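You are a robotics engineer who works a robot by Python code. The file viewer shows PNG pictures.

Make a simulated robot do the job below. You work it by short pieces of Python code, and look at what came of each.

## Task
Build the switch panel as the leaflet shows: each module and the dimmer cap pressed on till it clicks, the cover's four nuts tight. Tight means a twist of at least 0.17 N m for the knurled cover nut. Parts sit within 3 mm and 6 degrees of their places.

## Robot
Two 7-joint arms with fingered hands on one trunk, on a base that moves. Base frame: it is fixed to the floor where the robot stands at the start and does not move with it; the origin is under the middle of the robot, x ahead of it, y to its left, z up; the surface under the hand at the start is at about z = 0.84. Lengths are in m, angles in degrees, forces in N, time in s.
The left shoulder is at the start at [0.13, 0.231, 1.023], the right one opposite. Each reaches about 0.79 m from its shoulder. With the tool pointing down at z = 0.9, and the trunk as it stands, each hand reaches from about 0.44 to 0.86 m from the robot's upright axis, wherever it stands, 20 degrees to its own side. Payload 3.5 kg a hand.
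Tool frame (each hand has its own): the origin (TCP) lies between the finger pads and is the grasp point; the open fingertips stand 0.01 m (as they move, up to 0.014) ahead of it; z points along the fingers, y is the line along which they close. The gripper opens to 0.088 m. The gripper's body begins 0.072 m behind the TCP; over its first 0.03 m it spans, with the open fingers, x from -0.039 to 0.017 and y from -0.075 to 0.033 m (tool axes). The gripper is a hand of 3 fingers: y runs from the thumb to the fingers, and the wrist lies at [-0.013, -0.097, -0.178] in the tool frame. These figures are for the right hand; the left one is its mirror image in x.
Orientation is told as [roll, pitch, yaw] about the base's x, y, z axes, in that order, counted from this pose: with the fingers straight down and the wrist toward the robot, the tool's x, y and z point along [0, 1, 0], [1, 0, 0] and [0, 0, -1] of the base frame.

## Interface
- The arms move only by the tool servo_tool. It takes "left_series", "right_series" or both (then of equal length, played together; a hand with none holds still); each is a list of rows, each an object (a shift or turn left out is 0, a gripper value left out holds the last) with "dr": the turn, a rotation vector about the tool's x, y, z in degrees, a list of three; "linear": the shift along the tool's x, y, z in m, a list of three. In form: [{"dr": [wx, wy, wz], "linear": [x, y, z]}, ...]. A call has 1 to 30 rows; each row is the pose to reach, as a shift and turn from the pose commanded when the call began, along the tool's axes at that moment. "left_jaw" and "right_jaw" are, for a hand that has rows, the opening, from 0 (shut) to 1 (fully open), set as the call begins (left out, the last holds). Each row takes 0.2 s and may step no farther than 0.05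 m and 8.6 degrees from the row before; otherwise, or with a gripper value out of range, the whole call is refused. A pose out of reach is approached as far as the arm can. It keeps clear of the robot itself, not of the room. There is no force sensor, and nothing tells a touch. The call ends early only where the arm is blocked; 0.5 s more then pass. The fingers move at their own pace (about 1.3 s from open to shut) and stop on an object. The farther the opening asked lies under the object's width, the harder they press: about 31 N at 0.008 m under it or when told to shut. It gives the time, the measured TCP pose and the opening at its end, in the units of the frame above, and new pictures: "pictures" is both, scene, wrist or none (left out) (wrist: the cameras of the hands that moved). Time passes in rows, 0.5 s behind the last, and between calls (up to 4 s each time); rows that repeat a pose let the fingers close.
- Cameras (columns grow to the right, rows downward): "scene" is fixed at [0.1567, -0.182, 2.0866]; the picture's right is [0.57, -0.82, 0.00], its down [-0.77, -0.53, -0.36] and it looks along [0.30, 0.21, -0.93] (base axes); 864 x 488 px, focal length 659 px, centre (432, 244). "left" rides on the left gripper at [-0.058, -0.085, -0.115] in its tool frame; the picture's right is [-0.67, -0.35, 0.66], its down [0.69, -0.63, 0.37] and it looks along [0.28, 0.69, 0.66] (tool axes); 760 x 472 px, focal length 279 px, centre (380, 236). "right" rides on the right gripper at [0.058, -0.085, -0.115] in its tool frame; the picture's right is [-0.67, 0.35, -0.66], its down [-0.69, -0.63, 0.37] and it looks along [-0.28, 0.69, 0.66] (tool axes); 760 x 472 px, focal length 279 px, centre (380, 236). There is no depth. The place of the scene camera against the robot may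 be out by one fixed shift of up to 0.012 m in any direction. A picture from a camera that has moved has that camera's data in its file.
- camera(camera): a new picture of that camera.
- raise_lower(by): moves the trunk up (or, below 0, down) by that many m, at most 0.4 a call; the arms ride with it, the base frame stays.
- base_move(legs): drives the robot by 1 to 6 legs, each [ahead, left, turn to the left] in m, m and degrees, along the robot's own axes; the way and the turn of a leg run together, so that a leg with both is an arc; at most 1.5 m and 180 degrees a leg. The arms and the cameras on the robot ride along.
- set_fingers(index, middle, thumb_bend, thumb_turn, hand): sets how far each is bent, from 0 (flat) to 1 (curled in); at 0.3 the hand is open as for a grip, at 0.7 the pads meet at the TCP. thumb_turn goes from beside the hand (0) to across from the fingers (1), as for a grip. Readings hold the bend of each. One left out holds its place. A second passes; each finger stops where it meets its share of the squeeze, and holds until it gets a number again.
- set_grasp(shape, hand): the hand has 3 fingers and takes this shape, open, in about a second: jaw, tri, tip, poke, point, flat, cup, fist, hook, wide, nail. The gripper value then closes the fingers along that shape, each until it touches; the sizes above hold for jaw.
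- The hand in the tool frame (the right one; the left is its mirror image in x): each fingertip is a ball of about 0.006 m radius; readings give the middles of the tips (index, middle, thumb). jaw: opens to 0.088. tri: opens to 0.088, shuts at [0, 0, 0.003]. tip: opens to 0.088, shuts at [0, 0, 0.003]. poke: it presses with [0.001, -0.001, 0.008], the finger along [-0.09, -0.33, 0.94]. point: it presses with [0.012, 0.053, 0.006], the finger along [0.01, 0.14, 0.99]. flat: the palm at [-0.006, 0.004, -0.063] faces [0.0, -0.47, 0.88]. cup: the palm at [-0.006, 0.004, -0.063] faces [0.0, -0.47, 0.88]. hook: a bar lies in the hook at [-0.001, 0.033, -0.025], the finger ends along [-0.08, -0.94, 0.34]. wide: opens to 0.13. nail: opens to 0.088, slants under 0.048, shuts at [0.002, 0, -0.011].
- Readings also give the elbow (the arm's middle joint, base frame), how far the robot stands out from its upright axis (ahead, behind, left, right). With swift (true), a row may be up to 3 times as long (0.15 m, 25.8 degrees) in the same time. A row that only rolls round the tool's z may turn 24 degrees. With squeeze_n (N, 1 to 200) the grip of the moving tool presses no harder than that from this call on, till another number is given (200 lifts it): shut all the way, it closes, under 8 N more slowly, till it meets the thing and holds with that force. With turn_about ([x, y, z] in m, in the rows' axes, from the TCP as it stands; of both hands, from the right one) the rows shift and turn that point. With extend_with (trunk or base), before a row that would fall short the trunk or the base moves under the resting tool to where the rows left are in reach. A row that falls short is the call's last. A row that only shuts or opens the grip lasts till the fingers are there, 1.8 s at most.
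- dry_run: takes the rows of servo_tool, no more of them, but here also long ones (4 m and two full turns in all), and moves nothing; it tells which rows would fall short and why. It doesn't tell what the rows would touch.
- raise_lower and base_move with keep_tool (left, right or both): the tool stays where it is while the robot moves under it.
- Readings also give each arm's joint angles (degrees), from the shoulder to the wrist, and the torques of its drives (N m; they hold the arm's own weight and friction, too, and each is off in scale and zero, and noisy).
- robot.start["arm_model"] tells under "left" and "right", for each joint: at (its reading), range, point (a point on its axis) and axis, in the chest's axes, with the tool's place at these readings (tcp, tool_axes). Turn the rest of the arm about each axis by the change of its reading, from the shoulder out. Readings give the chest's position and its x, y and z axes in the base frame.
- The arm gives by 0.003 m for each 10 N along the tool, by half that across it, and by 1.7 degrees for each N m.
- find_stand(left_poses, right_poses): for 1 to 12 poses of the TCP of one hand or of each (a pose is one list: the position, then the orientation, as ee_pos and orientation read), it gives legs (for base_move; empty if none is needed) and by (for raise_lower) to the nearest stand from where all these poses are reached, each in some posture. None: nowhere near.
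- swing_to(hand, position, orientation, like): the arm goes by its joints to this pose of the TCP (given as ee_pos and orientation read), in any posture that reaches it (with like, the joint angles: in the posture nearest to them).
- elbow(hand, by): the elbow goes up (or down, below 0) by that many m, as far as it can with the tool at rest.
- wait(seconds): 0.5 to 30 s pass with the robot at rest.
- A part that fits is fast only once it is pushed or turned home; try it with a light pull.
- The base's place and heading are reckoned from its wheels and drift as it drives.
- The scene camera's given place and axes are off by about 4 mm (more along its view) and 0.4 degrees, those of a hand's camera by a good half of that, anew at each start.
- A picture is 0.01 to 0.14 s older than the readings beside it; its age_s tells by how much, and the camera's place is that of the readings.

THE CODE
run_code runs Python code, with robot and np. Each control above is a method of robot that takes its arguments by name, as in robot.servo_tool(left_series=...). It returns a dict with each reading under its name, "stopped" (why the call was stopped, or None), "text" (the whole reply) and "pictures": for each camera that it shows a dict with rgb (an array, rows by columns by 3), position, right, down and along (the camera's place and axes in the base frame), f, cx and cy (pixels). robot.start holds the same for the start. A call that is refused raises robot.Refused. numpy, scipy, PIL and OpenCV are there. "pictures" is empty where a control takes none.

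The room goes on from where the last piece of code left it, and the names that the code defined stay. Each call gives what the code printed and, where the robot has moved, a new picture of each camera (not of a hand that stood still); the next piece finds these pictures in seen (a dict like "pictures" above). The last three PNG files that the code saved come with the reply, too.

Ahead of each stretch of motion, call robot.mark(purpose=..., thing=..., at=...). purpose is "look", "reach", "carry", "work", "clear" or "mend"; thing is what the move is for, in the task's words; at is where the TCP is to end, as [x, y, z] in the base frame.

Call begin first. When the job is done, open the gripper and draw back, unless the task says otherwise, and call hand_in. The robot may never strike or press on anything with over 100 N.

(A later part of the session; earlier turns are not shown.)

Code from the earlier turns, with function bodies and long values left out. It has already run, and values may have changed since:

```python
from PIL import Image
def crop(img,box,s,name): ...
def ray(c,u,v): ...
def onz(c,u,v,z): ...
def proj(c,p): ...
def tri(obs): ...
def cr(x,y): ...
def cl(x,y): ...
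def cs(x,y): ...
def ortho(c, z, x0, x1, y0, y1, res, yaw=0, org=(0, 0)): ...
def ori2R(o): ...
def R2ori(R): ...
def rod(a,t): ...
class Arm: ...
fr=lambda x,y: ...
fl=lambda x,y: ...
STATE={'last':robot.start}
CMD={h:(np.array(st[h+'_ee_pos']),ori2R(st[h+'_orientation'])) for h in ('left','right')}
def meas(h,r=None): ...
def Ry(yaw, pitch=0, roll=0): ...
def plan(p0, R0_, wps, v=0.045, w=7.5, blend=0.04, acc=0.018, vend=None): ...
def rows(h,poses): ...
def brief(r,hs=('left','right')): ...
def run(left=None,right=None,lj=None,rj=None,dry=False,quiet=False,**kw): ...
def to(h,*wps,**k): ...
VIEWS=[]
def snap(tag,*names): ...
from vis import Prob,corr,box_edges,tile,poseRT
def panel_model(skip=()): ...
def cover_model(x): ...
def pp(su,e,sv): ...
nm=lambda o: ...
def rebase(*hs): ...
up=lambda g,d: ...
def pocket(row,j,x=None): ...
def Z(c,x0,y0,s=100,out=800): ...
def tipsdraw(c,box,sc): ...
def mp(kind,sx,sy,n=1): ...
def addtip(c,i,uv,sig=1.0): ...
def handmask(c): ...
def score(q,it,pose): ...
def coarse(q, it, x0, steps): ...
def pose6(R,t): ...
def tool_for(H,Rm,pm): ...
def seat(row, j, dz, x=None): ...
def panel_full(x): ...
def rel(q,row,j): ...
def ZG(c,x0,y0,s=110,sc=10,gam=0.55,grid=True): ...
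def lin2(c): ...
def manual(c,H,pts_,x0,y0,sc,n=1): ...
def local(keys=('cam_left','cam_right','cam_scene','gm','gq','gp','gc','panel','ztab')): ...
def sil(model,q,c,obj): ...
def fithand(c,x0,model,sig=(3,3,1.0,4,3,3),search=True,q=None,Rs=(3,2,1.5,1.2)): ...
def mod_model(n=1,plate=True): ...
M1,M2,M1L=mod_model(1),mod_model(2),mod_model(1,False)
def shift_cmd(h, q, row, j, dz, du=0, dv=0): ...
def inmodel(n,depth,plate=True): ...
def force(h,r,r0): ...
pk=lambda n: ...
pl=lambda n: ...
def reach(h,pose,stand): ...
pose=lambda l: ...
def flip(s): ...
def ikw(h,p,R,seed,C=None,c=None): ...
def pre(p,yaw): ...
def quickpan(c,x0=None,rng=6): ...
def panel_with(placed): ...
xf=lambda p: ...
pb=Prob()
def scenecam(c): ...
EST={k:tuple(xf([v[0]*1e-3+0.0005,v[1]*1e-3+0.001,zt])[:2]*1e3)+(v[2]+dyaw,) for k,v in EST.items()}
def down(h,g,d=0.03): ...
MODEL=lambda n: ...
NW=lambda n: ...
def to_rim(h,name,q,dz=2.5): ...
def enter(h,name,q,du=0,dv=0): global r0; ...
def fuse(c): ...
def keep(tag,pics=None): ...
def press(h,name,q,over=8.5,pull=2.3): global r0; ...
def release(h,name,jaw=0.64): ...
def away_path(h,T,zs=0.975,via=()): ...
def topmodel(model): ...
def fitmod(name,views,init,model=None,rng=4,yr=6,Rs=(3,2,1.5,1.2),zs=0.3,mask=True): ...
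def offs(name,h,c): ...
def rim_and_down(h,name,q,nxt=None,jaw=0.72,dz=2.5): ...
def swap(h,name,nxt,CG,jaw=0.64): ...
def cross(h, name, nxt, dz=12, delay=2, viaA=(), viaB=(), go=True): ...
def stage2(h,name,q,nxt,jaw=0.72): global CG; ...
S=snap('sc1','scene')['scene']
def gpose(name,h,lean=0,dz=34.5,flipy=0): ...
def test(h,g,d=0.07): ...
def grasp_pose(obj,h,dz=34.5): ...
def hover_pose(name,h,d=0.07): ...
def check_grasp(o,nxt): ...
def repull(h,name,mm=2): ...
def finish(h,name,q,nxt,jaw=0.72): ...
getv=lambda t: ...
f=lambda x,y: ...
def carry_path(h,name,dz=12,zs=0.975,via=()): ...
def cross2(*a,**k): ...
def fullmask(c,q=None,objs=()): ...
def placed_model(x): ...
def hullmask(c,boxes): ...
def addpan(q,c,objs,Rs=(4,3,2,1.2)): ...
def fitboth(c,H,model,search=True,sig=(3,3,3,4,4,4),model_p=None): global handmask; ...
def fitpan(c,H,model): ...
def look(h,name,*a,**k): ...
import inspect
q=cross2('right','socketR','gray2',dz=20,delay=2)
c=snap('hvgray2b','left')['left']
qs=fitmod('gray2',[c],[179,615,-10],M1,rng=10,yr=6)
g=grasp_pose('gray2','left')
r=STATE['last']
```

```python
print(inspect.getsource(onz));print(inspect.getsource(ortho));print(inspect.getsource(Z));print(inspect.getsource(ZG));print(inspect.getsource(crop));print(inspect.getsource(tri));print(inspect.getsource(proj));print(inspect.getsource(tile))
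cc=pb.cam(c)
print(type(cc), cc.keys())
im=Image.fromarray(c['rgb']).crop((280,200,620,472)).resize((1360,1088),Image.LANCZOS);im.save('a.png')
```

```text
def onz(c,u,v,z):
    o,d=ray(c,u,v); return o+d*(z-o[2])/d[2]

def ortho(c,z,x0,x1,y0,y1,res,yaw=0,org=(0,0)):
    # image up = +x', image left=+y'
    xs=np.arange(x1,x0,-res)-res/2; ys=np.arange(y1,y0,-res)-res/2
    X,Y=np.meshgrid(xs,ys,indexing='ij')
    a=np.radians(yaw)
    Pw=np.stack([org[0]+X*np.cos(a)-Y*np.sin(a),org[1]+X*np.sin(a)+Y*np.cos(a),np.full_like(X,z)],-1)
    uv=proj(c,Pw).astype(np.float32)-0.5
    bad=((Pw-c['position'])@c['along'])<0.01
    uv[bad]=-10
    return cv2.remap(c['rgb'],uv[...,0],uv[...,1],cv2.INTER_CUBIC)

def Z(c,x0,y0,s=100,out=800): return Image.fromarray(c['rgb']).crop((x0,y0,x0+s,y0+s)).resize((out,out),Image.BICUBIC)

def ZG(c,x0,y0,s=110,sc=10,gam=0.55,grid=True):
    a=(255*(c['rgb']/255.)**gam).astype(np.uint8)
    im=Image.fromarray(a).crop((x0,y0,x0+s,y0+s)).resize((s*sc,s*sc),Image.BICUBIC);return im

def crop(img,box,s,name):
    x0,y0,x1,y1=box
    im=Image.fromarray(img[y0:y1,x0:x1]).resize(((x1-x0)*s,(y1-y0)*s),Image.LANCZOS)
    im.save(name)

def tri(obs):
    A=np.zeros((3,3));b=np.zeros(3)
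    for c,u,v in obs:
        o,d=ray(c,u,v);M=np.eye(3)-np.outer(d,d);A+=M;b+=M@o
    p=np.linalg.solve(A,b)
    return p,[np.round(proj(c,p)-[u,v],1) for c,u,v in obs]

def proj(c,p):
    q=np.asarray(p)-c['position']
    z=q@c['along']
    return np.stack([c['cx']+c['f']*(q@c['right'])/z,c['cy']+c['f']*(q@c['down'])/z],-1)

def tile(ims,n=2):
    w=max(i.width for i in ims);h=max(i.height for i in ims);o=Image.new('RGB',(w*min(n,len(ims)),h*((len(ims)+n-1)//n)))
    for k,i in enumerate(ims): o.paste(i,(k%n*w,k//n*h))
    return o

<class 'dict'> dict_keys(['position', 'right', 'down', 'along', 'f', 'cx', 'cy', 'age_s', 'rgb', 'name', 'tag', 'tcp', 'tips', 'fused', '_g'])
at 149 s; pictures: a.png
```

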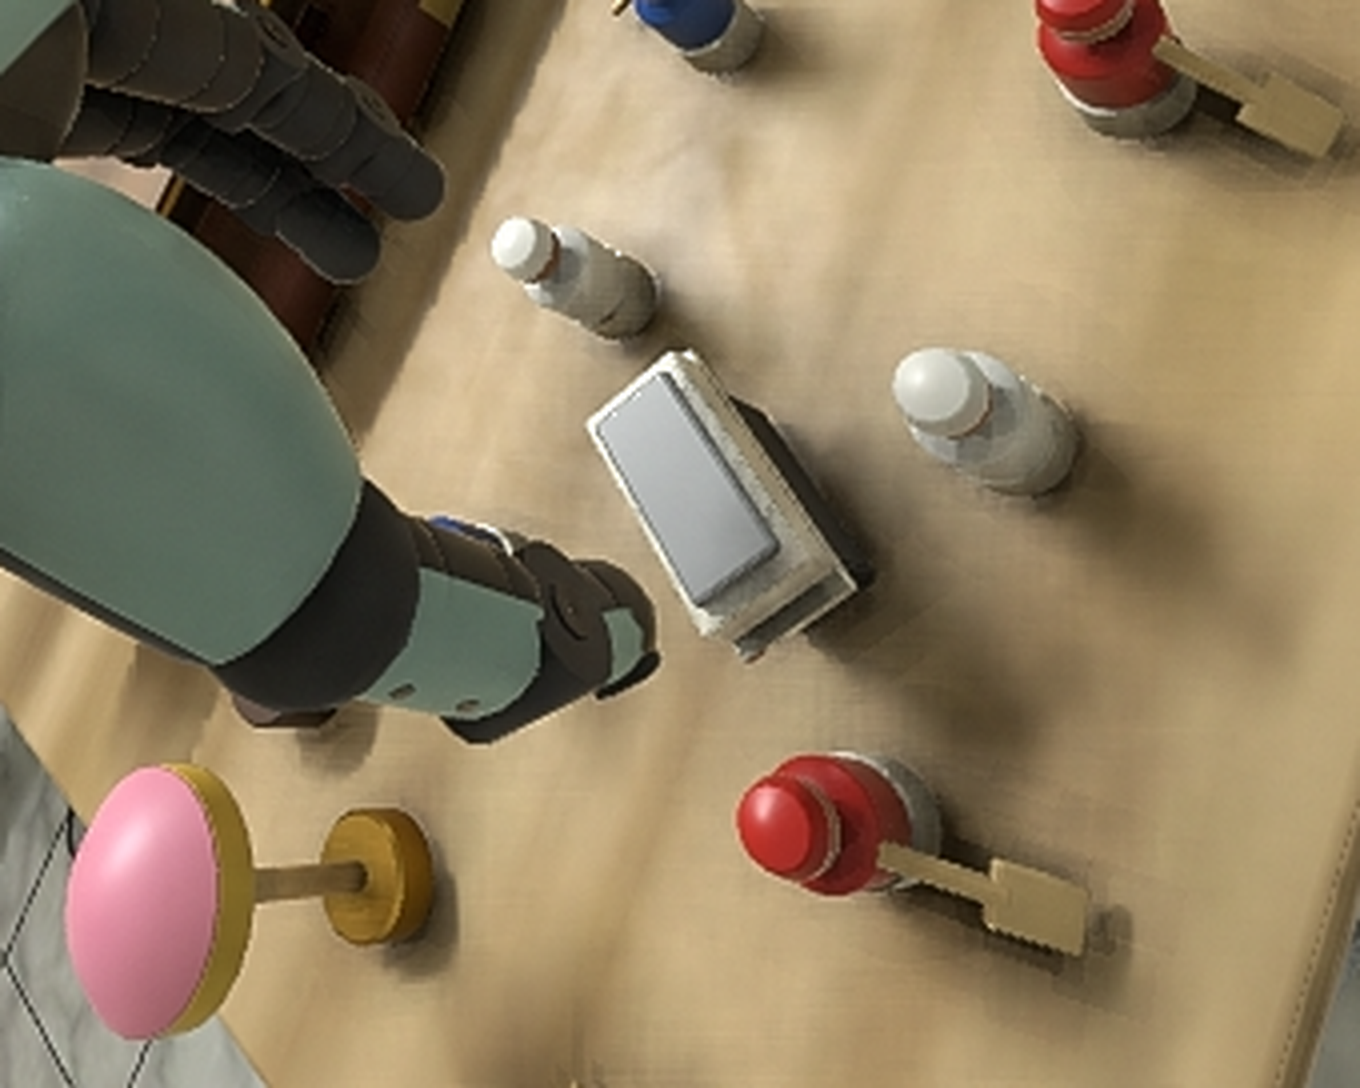

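```python
sc=scenecam(snap('sc149','scene')['scene'])
S0=getv('start')['scene'] if 'start' in VIEWS else None
print(list(VIEWS.keys())[:10])
L=lambda u,v:(280+u/4,200+v/4)
Z(S,40,180,130,1040).save('a.png')
for nm,(uh,vh),(ub,vb) in [('red',(785,825),(880,812)),('whiteN',(938,392),(1035,445)),('whiteF',(522,248),(618,298)),('umb',(140,900),(388,875))]:
    b=onz(cc,*L(ub,vb),0.8426+0.003)
    o,d=ray(cc,*L(uh,vh));t=((b-o)[:2]@d[:2])/(d[:2]@d[:2]);print(nm,'base',b.round(4),'head',(o+t*d).round(4))
```

```text
Traceback (most recent call last):
  File "code87", line 3, in <module>
    print(list(VIEWS.keys())[:10])
               ^^^^^^^^^^
AttributeError: 'list' object has no attribute 'keys'
at 149 s; pictures: none, as the robot has not moved
```

```python
L=lambda u,v:(280+u/4,200+v/4)
Z(sc,40,180,130,1040).save('a.png')
for nm,(uh,vh),(ub,vb) in [('red',(785,825),(880,812)),('whiteN',(938,392),(1035,445)),('whiteF',(522,248),(618,298)),('umb',(140,900),(388,875))]:
    b=onz(cc,*L(ub,vb),0.8426+0.003)
    o,d=ray(cc,*L(uh,vh));t=((b-o)[:2]@d[:2])/(d[:2]@d[:2]);print(nm,'base',b.round(4),'head',(o+t*d).round(4))
print([ (v['tag'],v['name']) for v in VIEWS][:40])
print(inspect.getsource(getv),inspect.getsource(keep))
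```

```text
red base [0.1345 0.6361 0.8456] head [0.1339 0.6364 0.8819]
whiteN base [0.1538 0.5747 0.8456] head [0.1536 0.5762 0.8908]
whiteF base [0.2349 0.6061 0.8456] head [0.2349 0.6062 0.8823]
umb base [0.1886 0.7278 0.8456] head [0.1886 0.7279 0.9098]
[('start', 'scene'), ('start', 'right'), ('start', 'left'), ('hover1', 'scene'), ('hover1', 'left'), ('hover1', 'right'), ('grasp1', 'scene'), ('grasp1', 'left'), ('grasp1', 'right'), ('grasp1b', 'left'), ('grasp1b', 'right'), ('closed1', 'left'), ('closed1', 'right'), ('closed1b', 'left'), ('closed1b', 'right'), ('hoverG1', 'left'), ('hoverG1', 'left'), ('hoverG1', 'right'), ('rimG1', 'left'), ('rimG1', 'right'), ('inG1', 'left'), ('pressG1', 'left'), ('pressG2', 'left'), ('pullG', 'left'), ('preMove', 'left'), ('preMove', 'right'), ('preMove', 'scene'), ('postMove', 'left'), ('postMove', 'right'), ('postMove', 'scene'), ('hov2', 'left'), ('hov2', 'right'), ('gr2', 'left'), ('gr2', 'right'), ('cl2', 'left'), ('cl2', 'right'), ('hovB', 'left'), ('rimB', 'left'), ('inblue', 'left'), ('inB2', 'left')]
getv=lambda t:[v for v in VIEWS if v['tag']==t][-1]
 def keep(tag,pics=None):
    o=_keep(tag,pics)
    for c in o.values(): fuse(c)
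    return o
at 149 s; pictures: a.png
```

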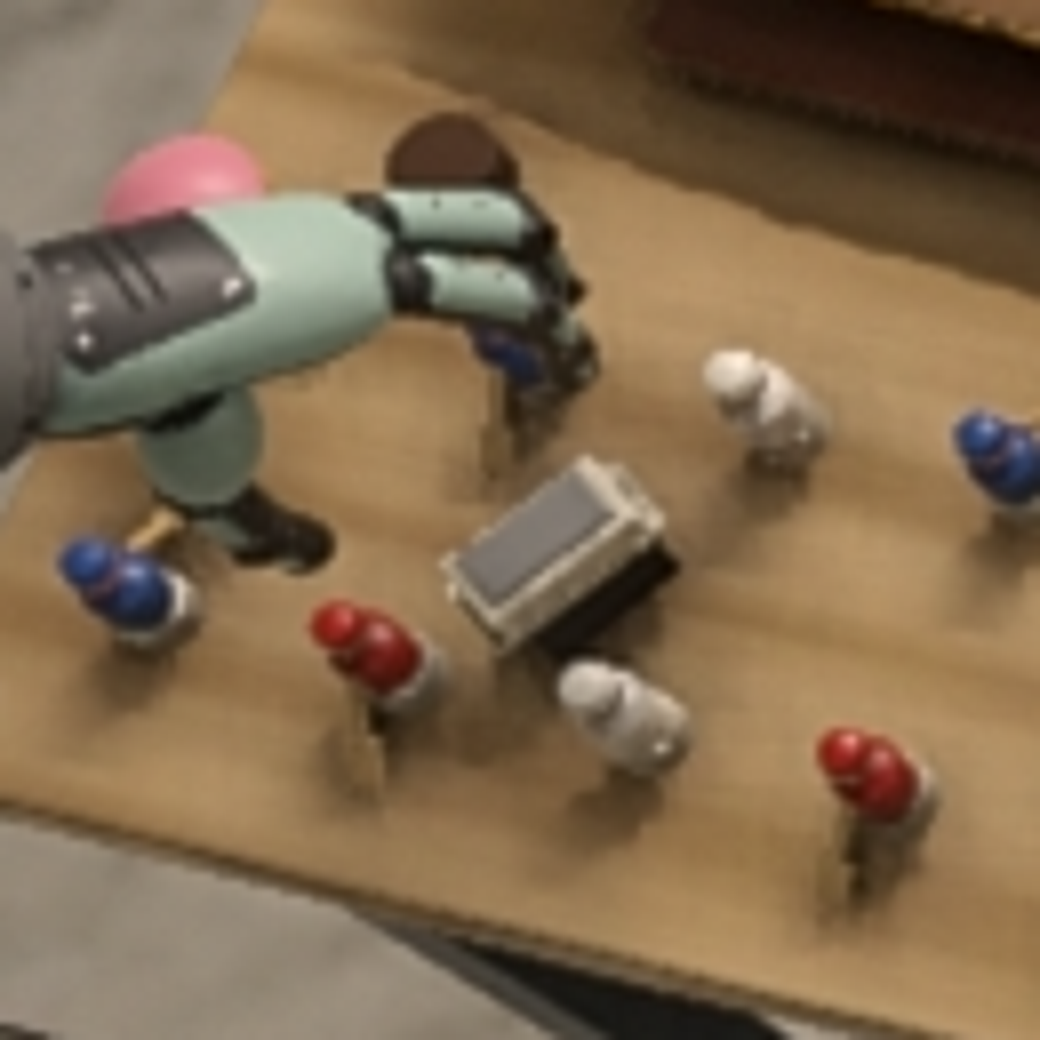

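```python
q,ok=finish('right','socketR',q,'gray2',jaw=0.64)
```

```text
left t 151.1 pos [0.1812 0.6136 0.8785] ori [0.0, -0.3, -10.6] w 0.057 err mm [2.2 0.4 1.4] q [80.0, 112.5, -78.3, 74.3, 165.2, -69.0, -43.9]
right t 151.1 pos [ 0.4607 -0.127   0.9304] ori [-1.0, -1.0, 24.1] w 0.03 err mm [ 0.1  0.7 -1.6] q [95.3, 86.3, -53.8, 132.5, 103.1, -97.6, 97.9]
left joints allow a turn about the tool's z of: [0.0, -140.0]
right joints allow a turn about the tool's z of: [50.0, -110.0]
gray2 [180.7  615.09 842.57 -11.17] +- [0.15 0.08 0.24 0.15]
   left grgray2 gray2 n 127 med 0.12
gray2 to go, tool mm [0.1 0.  1.3] yaw -0.5
held [ 457.   -131.53  895.87   23.09   -0.61   -0.17] +- [0.18 0.11 0.21 0.14 0.2  0.15]
   right rimsocketR held n 132 med 0.14
  tips in part frame [[25.9, 5.7, 31.5], [26.8, -6.9, 30.8], [-22.1, 1.2, 31.0]]
pan [466.2  -53.24 893.15  21.02  -0.12  -0.09] +- [0.04 0.07 0.08 0.03 0.04 0.06]
   right rimsocketR pan n 76 med 0.21
   right rimsocketR pan n 605 med 0.33
part vs pocket: u,v,z mm [ 0.26 -0.91  2.63] roll,pitch,yaw [-0.49 -0.08  2.07]
  H [-1.5 -6.2 34.6] [ 0.5  0.8 -1. ]
right t 152.3 pos [ 0.4611 -0.1275  0.9212] ori [-0.6, -0.9, 22.1] w 0.0302 err mm [ 0.7 -0.1 -2.6] q [94.7, 85.8, -54.8, 133.0, 101.8, -98.1, 100.9]
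right joints allow a turn about the tool's z of: [50.0, -110.0]
force by hand N [0.7 0.2 0.3] dtau [-0.93  0.51  0.81  0.13 -0.24  0.04 -0.06]
pan [466.75 -53.59 893.32  20.98  -0.02  -0.03] +- [0.04 0.06 0.08 0.03 0.04 0.06]
   right insocketR pan n 80 med 0.23
   right insocketR pan n 604 med 0.35
part vs pocket: u,v,z mm [ 0.06 -0.36 -5.95] roll,pitch,yaw [-0.    0.13  0.08]
right t 153.6 pos [ 0.4612 -0.1279  0.9036] ori [-0.6, -1.2, 22.2] w 0.0309 err mm [ 1.1 -0.8  5.9] q [91.6, 85.3, -55.6, 133.9, 97.1, -96.1, 101.4]
right joints allow a turn about the tool's z of: [50.0, -120.0]
force by hand N [  0.1   0.5 -17.1] dtau [-7.23 -1.72 -5.26  1.66  1.43  0.21 -0.09]
pan [466.87 -53.62 892.25  21.17  -0.01   0.03] +- [0.05 0.06 0.07 0.03 0.04 0.06]
   right prsocketR pan n 83 med 0.27
   right prsocketR pan n 572 med 0.34
part vs pocket: u,v,z mm [  0.17  -0.3  -24.06] roll,pitch,yaw [-0.13 -0.28  0.01]
right t 154.7 pos [ 0.4609 -0.1268  0.9066] ori [-0.5, -1.0, 22.2] w 0.0306 err mm [ 0.8  0.3 -3.4] q [92.3, 85.7, -55.3, 134.2, 98.3, -96.5, 101.5]
right joints allow a turn about the tool's z of: [50.0, -110.0]
force by hand N [2.5 0.5 6.4] dtau [ 3.32  1.26  1.85 -1.19 -1.06 -0.19  0.1 ]
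pan [466.   -52.72 893.47  21.13   0.03  -0.13] +- [0.04 0.07 0.07 0.03 0.05 0.06]
   right pusocketR pan n 62 med 0.22
   right pusocketR pan n 578 med 0.33
part vs pocket: u,v,z mm [  0.03  -0.38 -21.8 ] roll,pitch,yaw [-0.01 -0.07  0.01]
held: True
left t 156.3 pos [0.1802 0.6132 0.8764] ori [0.1, -0.3, -11.1] w 0.0344 err mm [ 1.2 -0.1  0.6] q [82.7, 112.1, -81.0, 73.9, 165.2, -69.5, -44.3]
right t 156.3 pos [ 0.4607 -0.1261  0.9087] ori [-0.5, -1.1, 22.0] w 0.0579 err mm [ 0.6  1.  -1.3] q [92.6, 85.6, -55.2, 134.0, 98.5, -96.7, 101.6]
left joints allow a turn about the tool's z of: [0.0, -150.0]
right joints allow a turn about the tool's z of: [50.0, -110.0]
[[-0.0046, 0.0231, 0.0033], [0.0106, 0.0239, 0.0044], [-0.0005, -0.0256, 0.0025]]
held [177.58 615.5  842.22 -10.38   0.09   0.49] +- [0.21 0.09 0.25 0.14 0.16 0.25]
   left clgray2 held n 119 med 0.14
  tips in part frame [[25.3, -6.2, 31.0], [26.4, 9.0, 29.8], [-23.3, -1.5, 31.1]]
  H [ 1.4 -2.7 33.9]
at 156 s; pictures: scene, right, left, a.png, b.png, c.png
```

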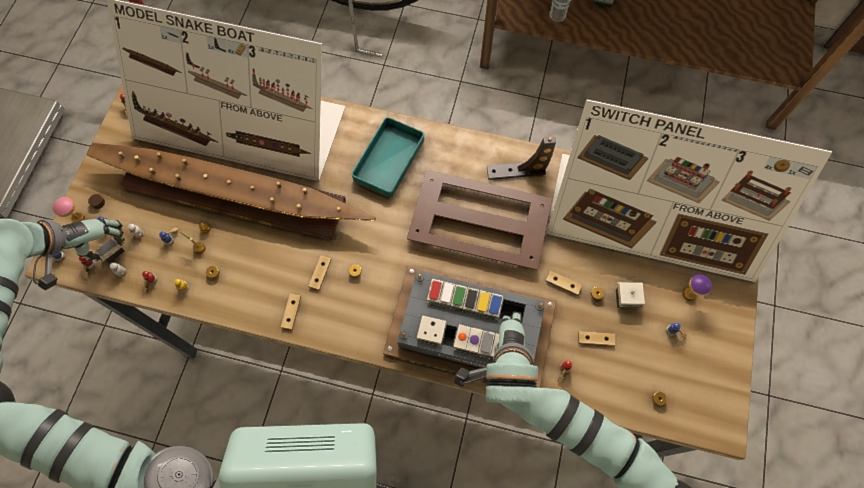

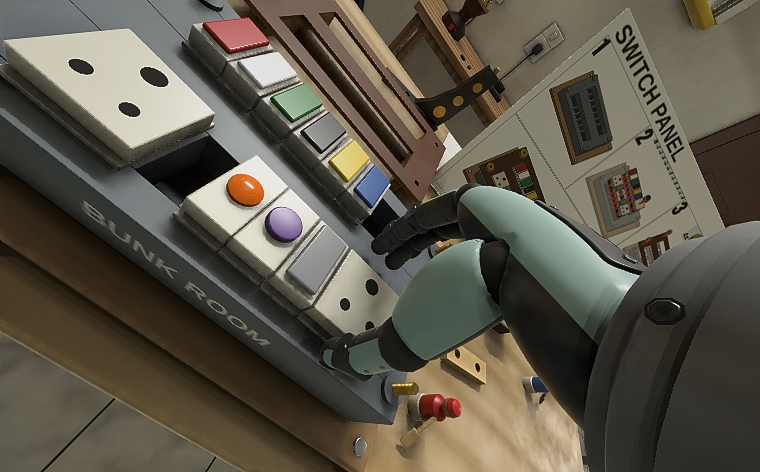

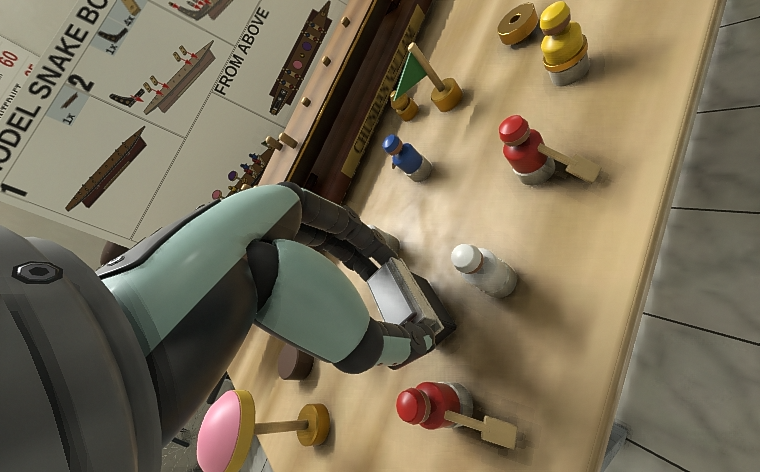

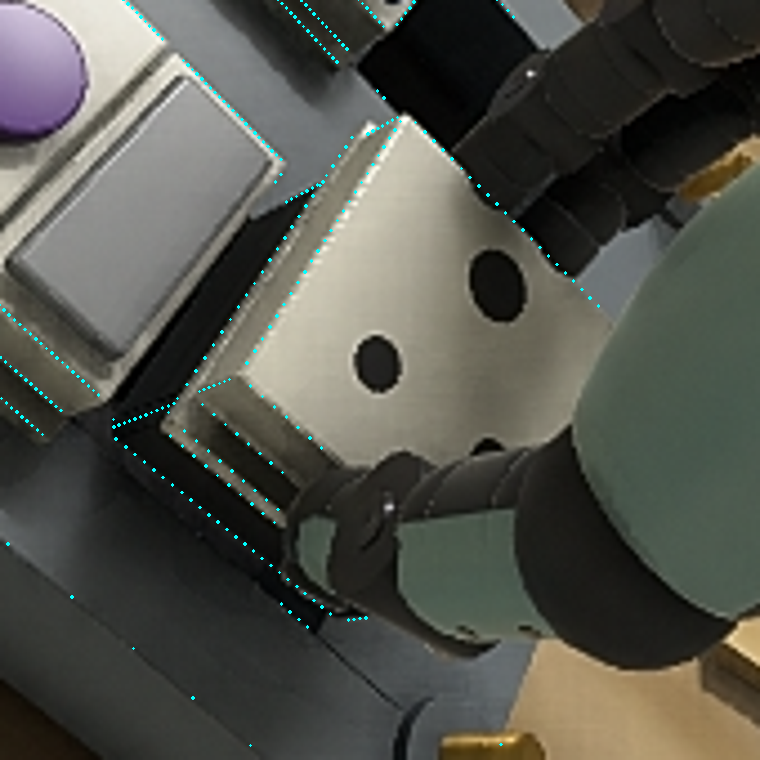

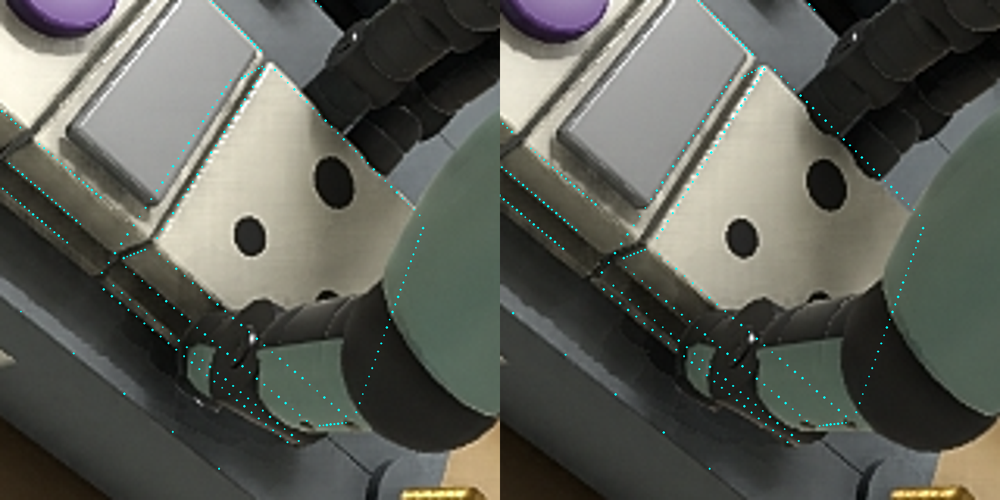

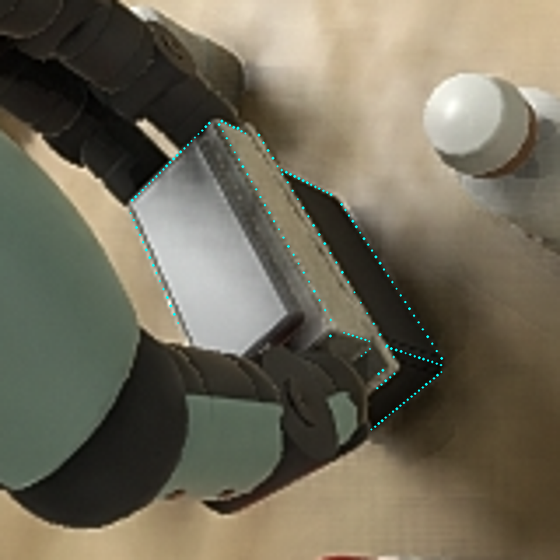

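```python
print(EST['dimmer'],MODEL('dimmer') is M1, NW('dimmer'))
q=cross2('left','gray2','dimmer',dz=20,delay=1)
```

```text
(np.float64(693.1592673329188), np.float64(-268.9780594791066), np.float64(34.34820140506156)) False 2
23 rows; every row is in reach
left fingertips at the last pose, as now bent (base frame): [[0.446, -0.031, 0.946], [0.442, -0.016, 0.945], [0.398, -0.044, 0.946]]
right fingertips at the last pose, as now bent (base frame): [[0.719, -0.245, 0.943], [0.727, -0.256, 0.943], [0.665, -0.288, 0.944]]
left t 162.0 pos [ 0.423  -0.0354  0.9496] ori [-0.2, -0.9, 20.1] w 0.0322 err mm [ 0.2 -1.   2.1] q [137.2, 28.0, -85.6, 96.7, 111.5, -101.2, 130.9]
right t 162.0 pos [ 0.693  -0.2689  0.9476] ori [0.3, -0.3, 34.4] w 0.0578 err mm [-0.1 -1.7  0.5] q [86.5, 80.1, -44.0, 69.6, 114.6, -84.6, 21.0]
left joints allow a turn about the tool's z of: [150.0, -50.0]
right joints allow a turn about the tool's z of: [120.0, -40.0]
held [419.45 -34.66 917.04  19.86  -0.37   0.76] +- [0.16 0.16 0.24 0.14 0.13 0.25]
   left hovgray2 held n 124 med 0.16
  tips in part frame [[24.8, -5.6, 29.9], [25.3, 8.8, 30.0], [-23.1, -1.5, 30.1]]
pan [467.09 -54.08 893.9   21.     0.19   0.17] +- [0.06 0.04 0.09 0.03 0.06 0.05]
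   left hovgray2 pan n 113 med 0.12
   left hovgray2 pan n 485 med 0.31
part vs pocket: u,v,z mm [-0.67  0.84 22.92] roll,pitch,yaw [-0.56  0.58 -1.15]
  H [ 1.2 -3.8 32.6] [-0.2  1.6 -0.2]
dimmer [ 692.07 -270.2   842.86   34.43] +- [0.09 0.04 0.2  0.11]
   right hvdimmer dimmer n 179 med 0.13
at 162 s; pictures: scene, right, left, a.png, c.png
```

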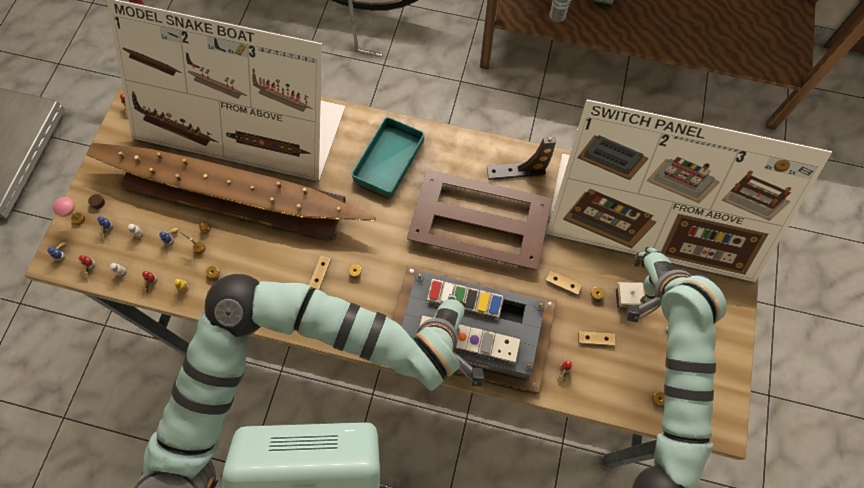

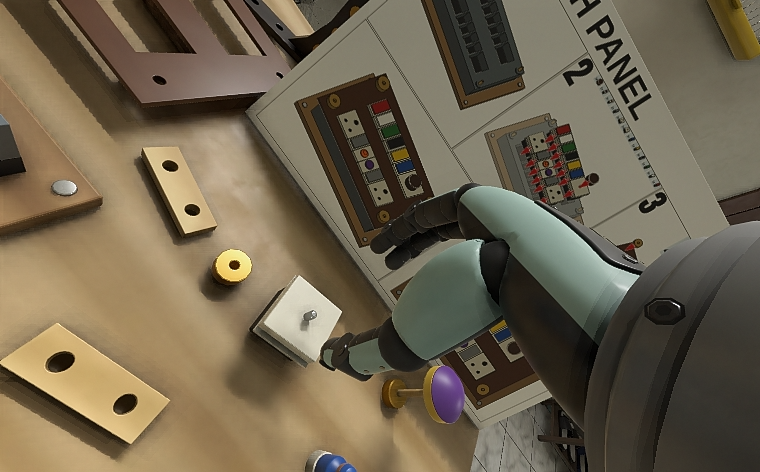

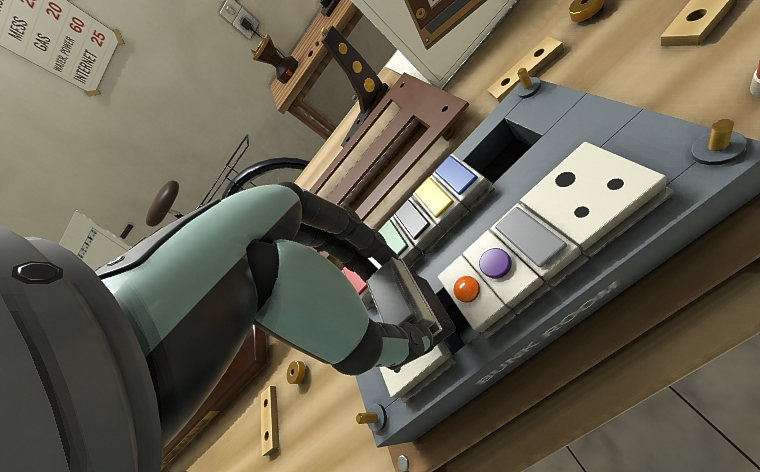

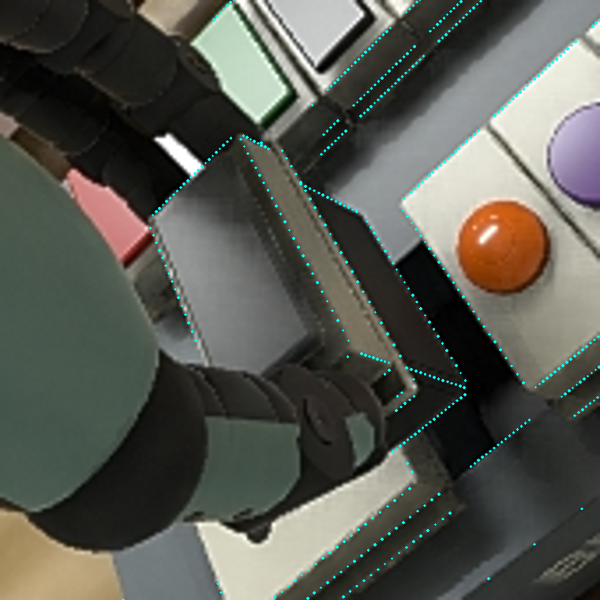

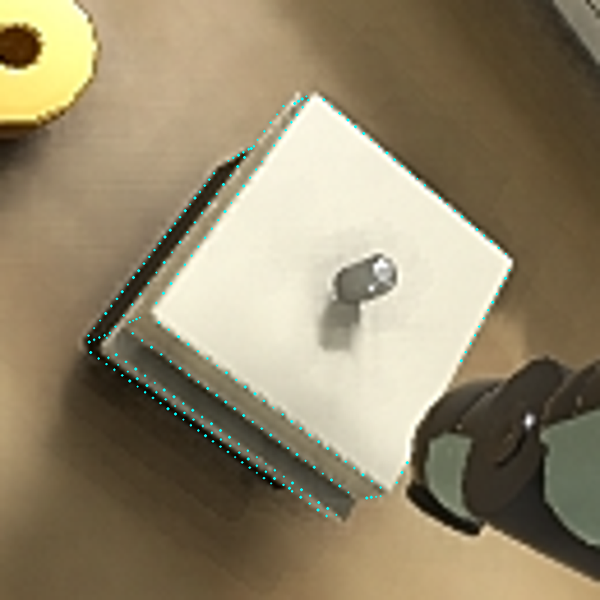

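```python
c=getv('hvdimmer')
tile([ZG(c,330,80,130,6,0.7),ZG(c,485,100,130,6,0.7),ZG(c,285,290,52,15,1.0),ZG(c,205,240,52,15,1.0)]).save('a.png')
```

```text
at 162 s; pictures: a.png
```

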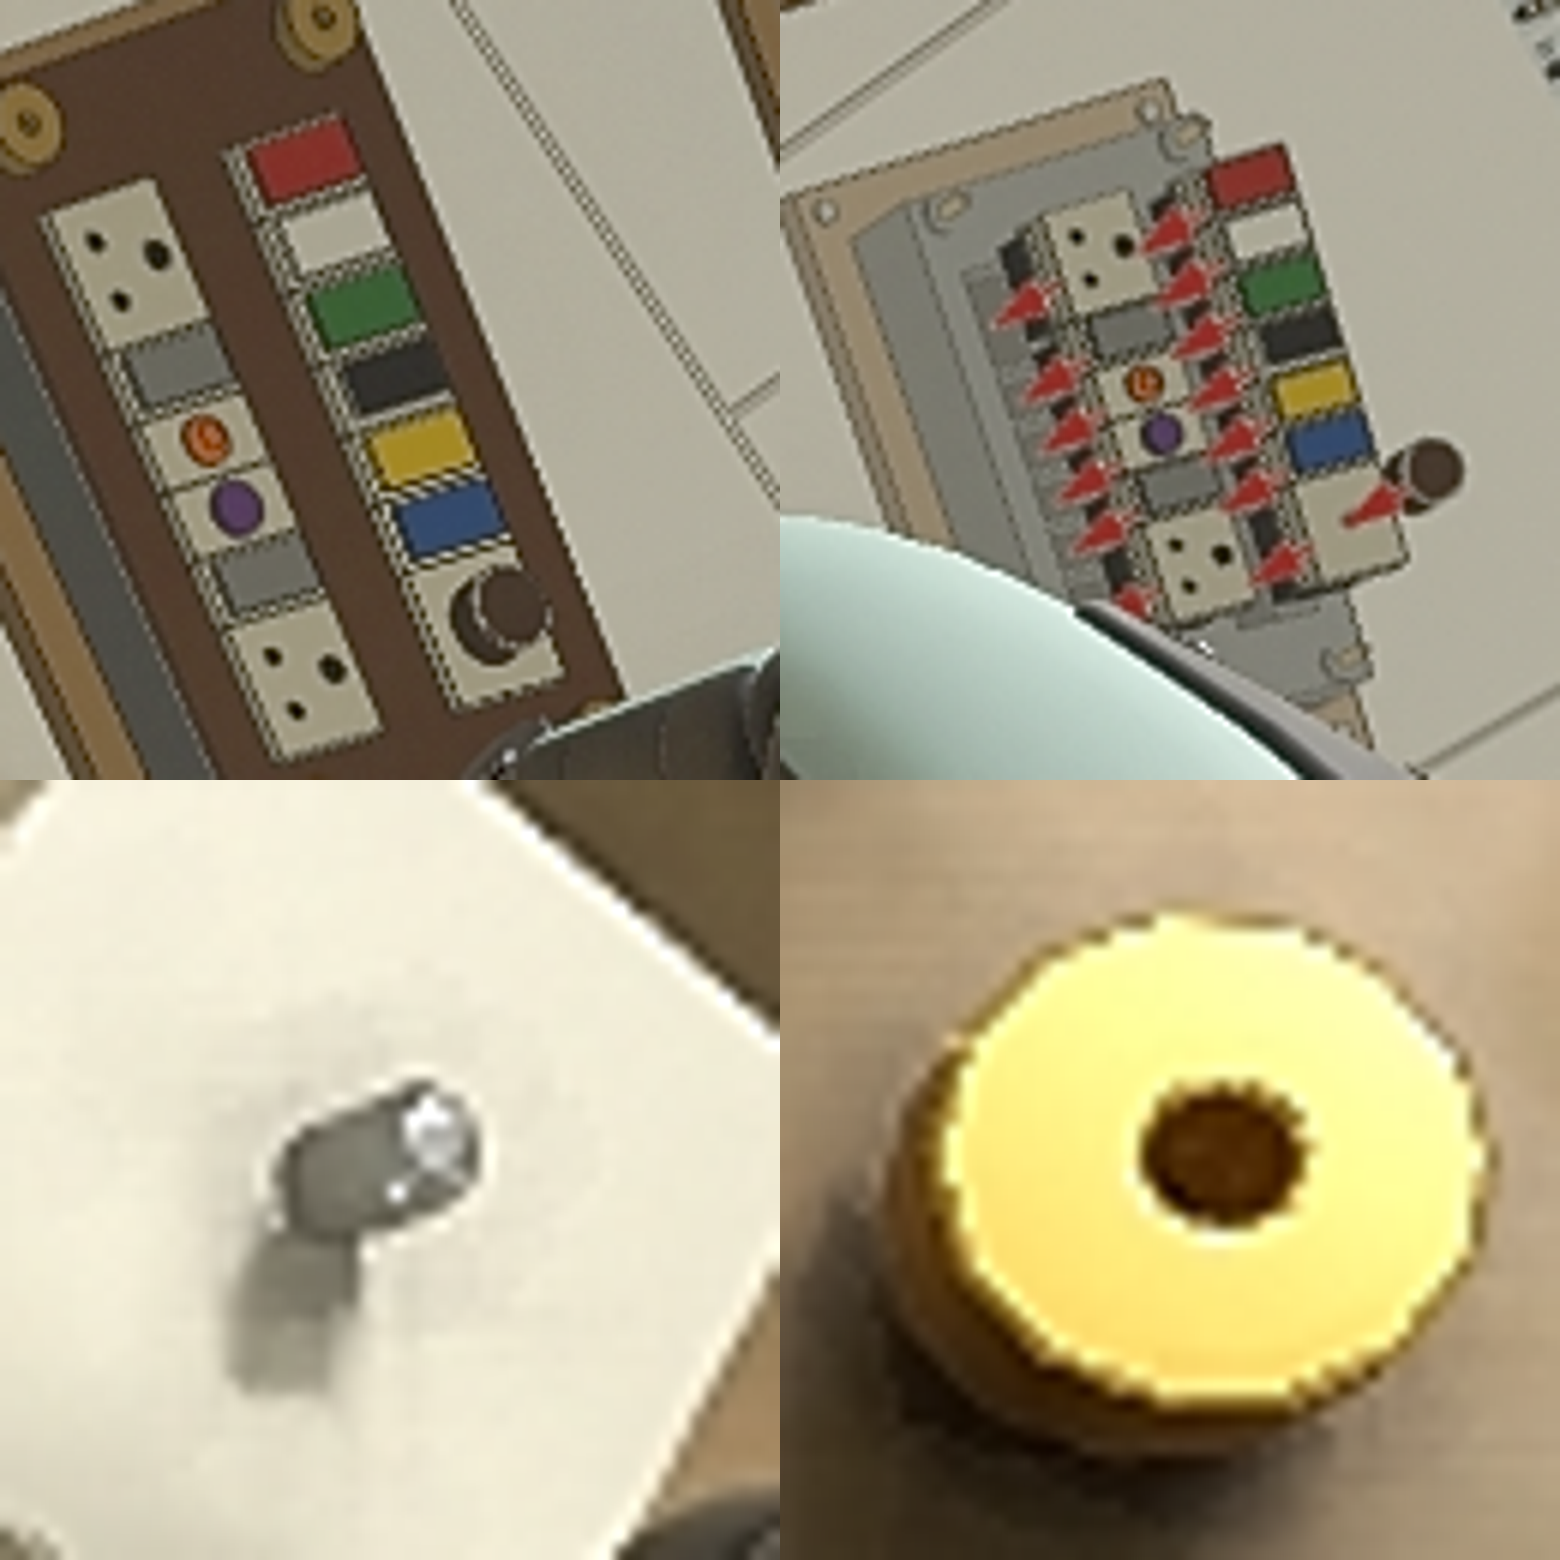

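```python
q,ok=finish('left','gray2',q,'dimmer')
```

```text
left t 163.7 pos [ 0.4239 -0.0353  0.9297] ori [0.3, -1.5, 21.5] w 0.0318 err mm [ 0.5 -0.   2.6] q [136.4, 26.4, -87.6, 97.4, 109.4, -100.6, 134.1]
right t 163.7 pos [ 0.6927 -0.268   0.8765] ori [0.1, 0.5, 34.4] w 0.0639 err mm [ 0.7  0.4 -0.6] q [77.0, 79.7, -43.8, 73.6, 109.5, -74.2, 18.6]
left joints allow a turn about the tool's z of: [150.0, -40.0]
right joints allow a turn about the tool's z of: [130.0, -50.0]
dimmer [ 692.21 -269.94  842.82   34.22] +- [0.12 0.03 0.17 0.12]
   right grdimmer dimmer n 176 med 0.11
dimmer to go, tool mm [ 0.4 -0.4 -0.6] yaw -0.1
held [420.39 -35.41 896.51  21.13  -0.27  -0.28] +- [0.29 0.28 0.31 0.17 0.27 0.37]
   left rimgray2 held n 94 med 0.2
  tips in part frame [[24.8, -5.3, 30.0], [25.8, 7.6, 29.6], [-23.3, -1.0, 30.0]]
pan [467.19 -53.43 894.35  21.03   0.2    0.2 ] +- [0.07 0.05 0.08 0.03 0.06 0.05]
   left rimgray2 pan n 111 med 0.11
   left rimgray2 pan n 452 med 0.37
part vs pocket: u,v,z mm [-0.3  -0.82  1.9 ] roll,pitch,yaw [-0.48 -0.48  0.1 ]
  H [ 0.7 -3.5 33. ] [-0.6  1.2 -0.2]
left t 165.0 pos [ 0.4233 -0.0346  0.9212] ori [0.7, -1.2, 21.2] w 0.0315 err mm [-0.4 -0.1  1.5] q [135.8, 26.0, -88.1, 97.3, 109.0, -100.4, 134.0]
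left joints allow a turn about the tool's z of: [150.0, -40.0]
force by hand N [-1.6  0.8  2. ] dtau [ 1.18  0.41  0.09  0.41 -0.05 -0.21 -0.05]
pan [467.03 -53.67 893.77  21.15   0.24   0.17] +- [0.07 0.05 0.08 0.03 0.06 0.05]
   left ingray2 pan n 112 med 0.08
   left ingray2 pan n 420 med 0.34
part vs pocket: u,v,z mm [ 0.02  0.35 -5.22] roll,pitch,yaw [ 0.04 -0.19  0.05]
left t 166.5 pos [ 0.4226 -0.0346  0.9043] ori [0.6, -1.2, 21.4] w 0.033 err mm [-1.3  0.2 11.5] q [131.6, 24.9, -88.0, 97.5, 105.3, -100.7, 135.4]
left joints allow a turn about the tool's z of: [160.0, -30.0]
force by hand N [  4.1  -0.  -30.1] dtau [-11.91  -5.7   -8.76   4.05   1.86   1.23  -0.09]
pan [466.35 -52.88 894.42  21.2    0.22   0.14] +- [0.08 0.05 0.09 0.03 0.06 0.05]
   left prgray2 pan n 111 med 0.09
   left prgray2 pan n 395 med 0.34
part vs pocket: u,v,z mm [  0.47   0.01 -23.4 ] roll,pitch,yaw [-0.14 -0.2   0.12]
left t 167.6 pos [ 0.424  -0.0342  0.9049] ori [0.8, -0.7, 21.4] w 0.0322 err mm [ 0.1  0.6 -0.2] q [132.2, 25.0, -87.8, 97.6, 106.3, -100.8, 135.2]
left joints allow a turn about the tool's z of: [160.0, -30.0]
force by hand N [ 0.9 -1.8  5.7] dtau [ 3.01  0.31  1.82 -0.92 -0.73 -0.17  0.09]
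pan [467.73 -53.05 893.63  21.08   0.22   0.13] +- [0.07 0.05 0.08 0.03 0.05 0.05]
   left pugray2 pan n 113 med 0.08
   left pugray2 pan n 411 med 0.35
part vs pocket: u,v,z mm [  0.08   0.01 -21.94] roll,pitch,yaw [-0.    0.33  0.07]
held: True
left t 169.9 pos [ 0.4248 -0.0342  0.9071] ori [0.7, -0.8, 21.3] w 0.0587 err mm [0.9 0.6 2. ] q [132.2, 25.2, -87.7, 97.6, 106.4, -100.9, 135.1]
right t 169.9 pos [ 0.6929 -0.2684  0.8771] ori [0.1, 0.3, 34.4] w 0.0331 err mm [ 0.9 -0.  -0. ] q [76.5, 79.0, -44.0, 73.1, 109.1, -73.6, 18.1]
left joints allow a turn about the tool's z of: [160.0, -30.0]
right joints allow a turn about the tool's z of: [130.0, -50.0]
[[0.0058, 0.021, 0.0024], [-0.0089, 0.0226, 0.0045], [0.0001, -0.0282, 0.0027]]
held [ 689.17 -272.36  843.11   33.      0.21    0.64] +- [0.16 0.07 0.21 0.12 0.11 0.15]
   right cldimmer held n 151 med 0.1
  tips in part frame [[25.9, 7.8, 31.8], [27.8, -6.9, 29.7], [-23.2, 0.9, 31.3]]
  H [-1.3 -5.2 34.1]
at 170 s; pictures: scene, right, left, a.png, b.png, c.png
```

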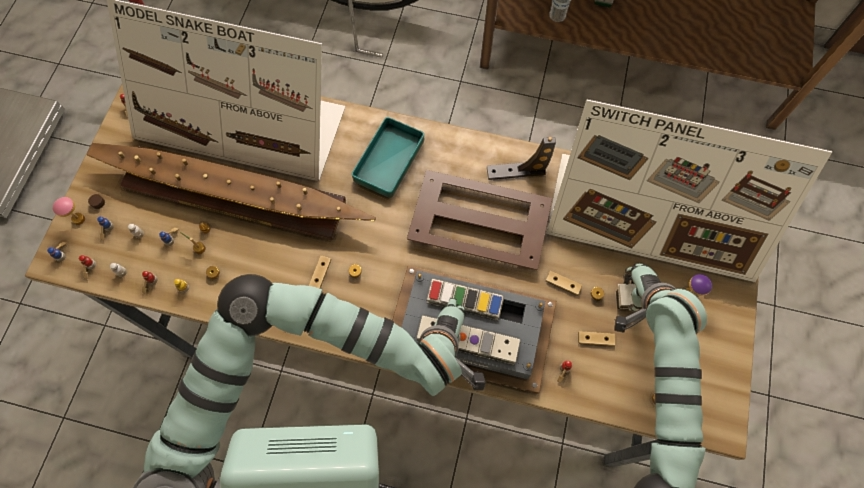

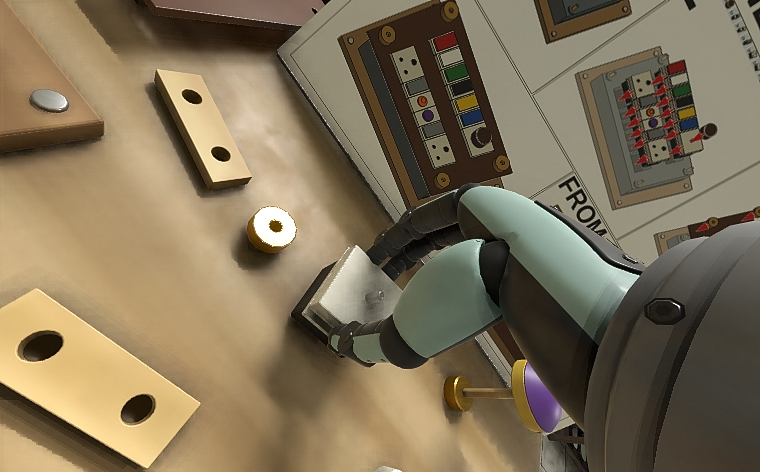

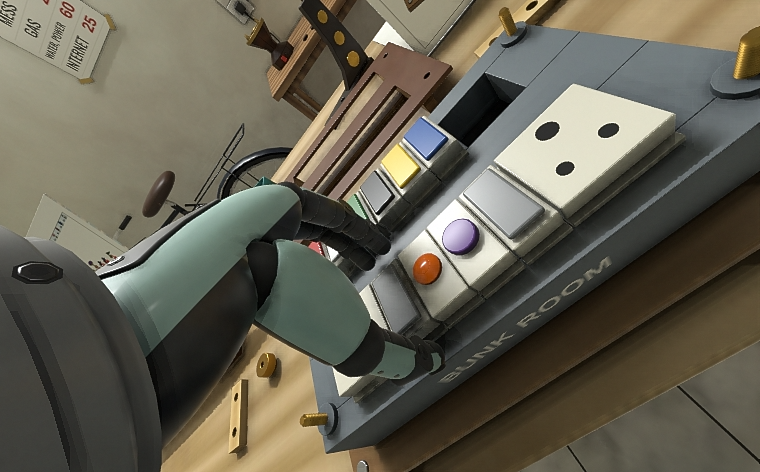

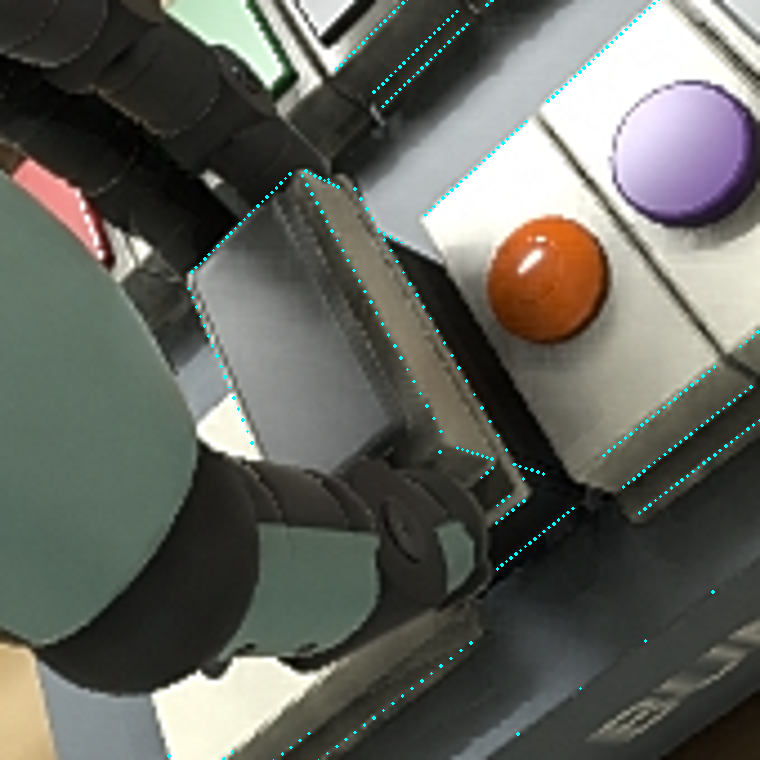

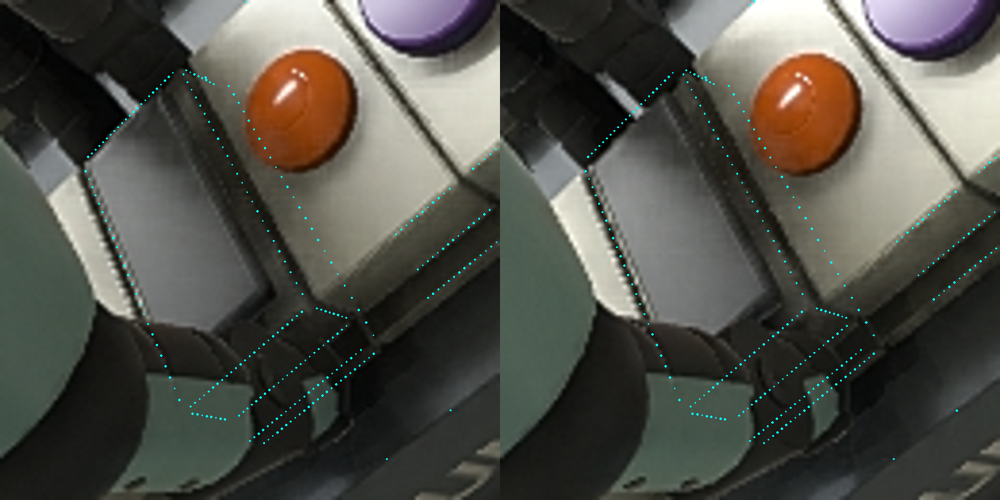

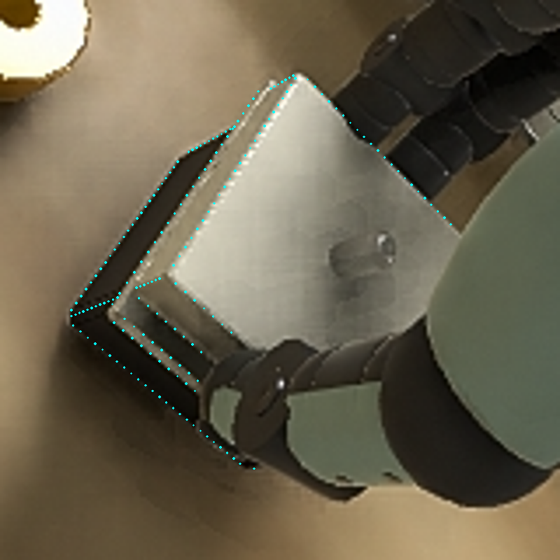

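```python
import vis
def cyl_model(q,c,obj,dims,N=24,hole=True,bottom=True,boxes=(),top=True):
    # dims(x)->(r bottom,r top,z0,z1,r hole); visibility fixed from the present pose
    R,t=poseRT(q.x[obj]);o=R.T@(q.cam(c)['position']-t)*1e3
    a0=np.arctan2(o[1],o[0]);rb,rt,z0,z1,rh=dims(q.x);half=np.arccos(min(1,max(rb,rt)/max(np.hypot(o[0],o[1]),1e-6)))
    def arc(r,z,A): 
        k=1/(0.5+0.5*np.cos((A[1]-A[0])/2))
        P=np.stack([r*k*np.cos(A),r*k*np.sin(A),np.full(len(A),z)],1);return [(P[i],P[i+1]) for i in range(len(A)-1)]
    def m(x):
        rb,rt,z0,z1,rh=dims(x);E=[]
        if top: E+=arc(rt,z1,a0+np.linspace(-np.pi,np.pi,N+1))
        if bottom and half>0.1: E+=arc(rb,z0,a0+np.linspace(-half,half,N//2+1))
        if half>0.1:
            for s_ in (-1,1):
                a=a0+s_*half;E.append((np.array([rb*np.cos(a),rb*np.sin(a),z0]),np.array([rt*np.cos(a),rt*np.sin(a),z1])))
        if hole and rh>0: E+=arc(rh,z1,a0+np.linspace(-np.pi,np.pi,11))
        return E,list(boxes),None
    return m
ims=[]
for t in ('grgray2','clgray2'):
    c=getv(t);ims.append(ZG(c,260,330,70,10,0.6))
ims.append(ZG(S,75,182,40,17,0.6))
c=getv('hvgray2b');ims.append(ZG(c,320,340,70,10,0.6))
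tile(ims).save('a.png')
```

```text
at 170 s; pictures: a.png
```

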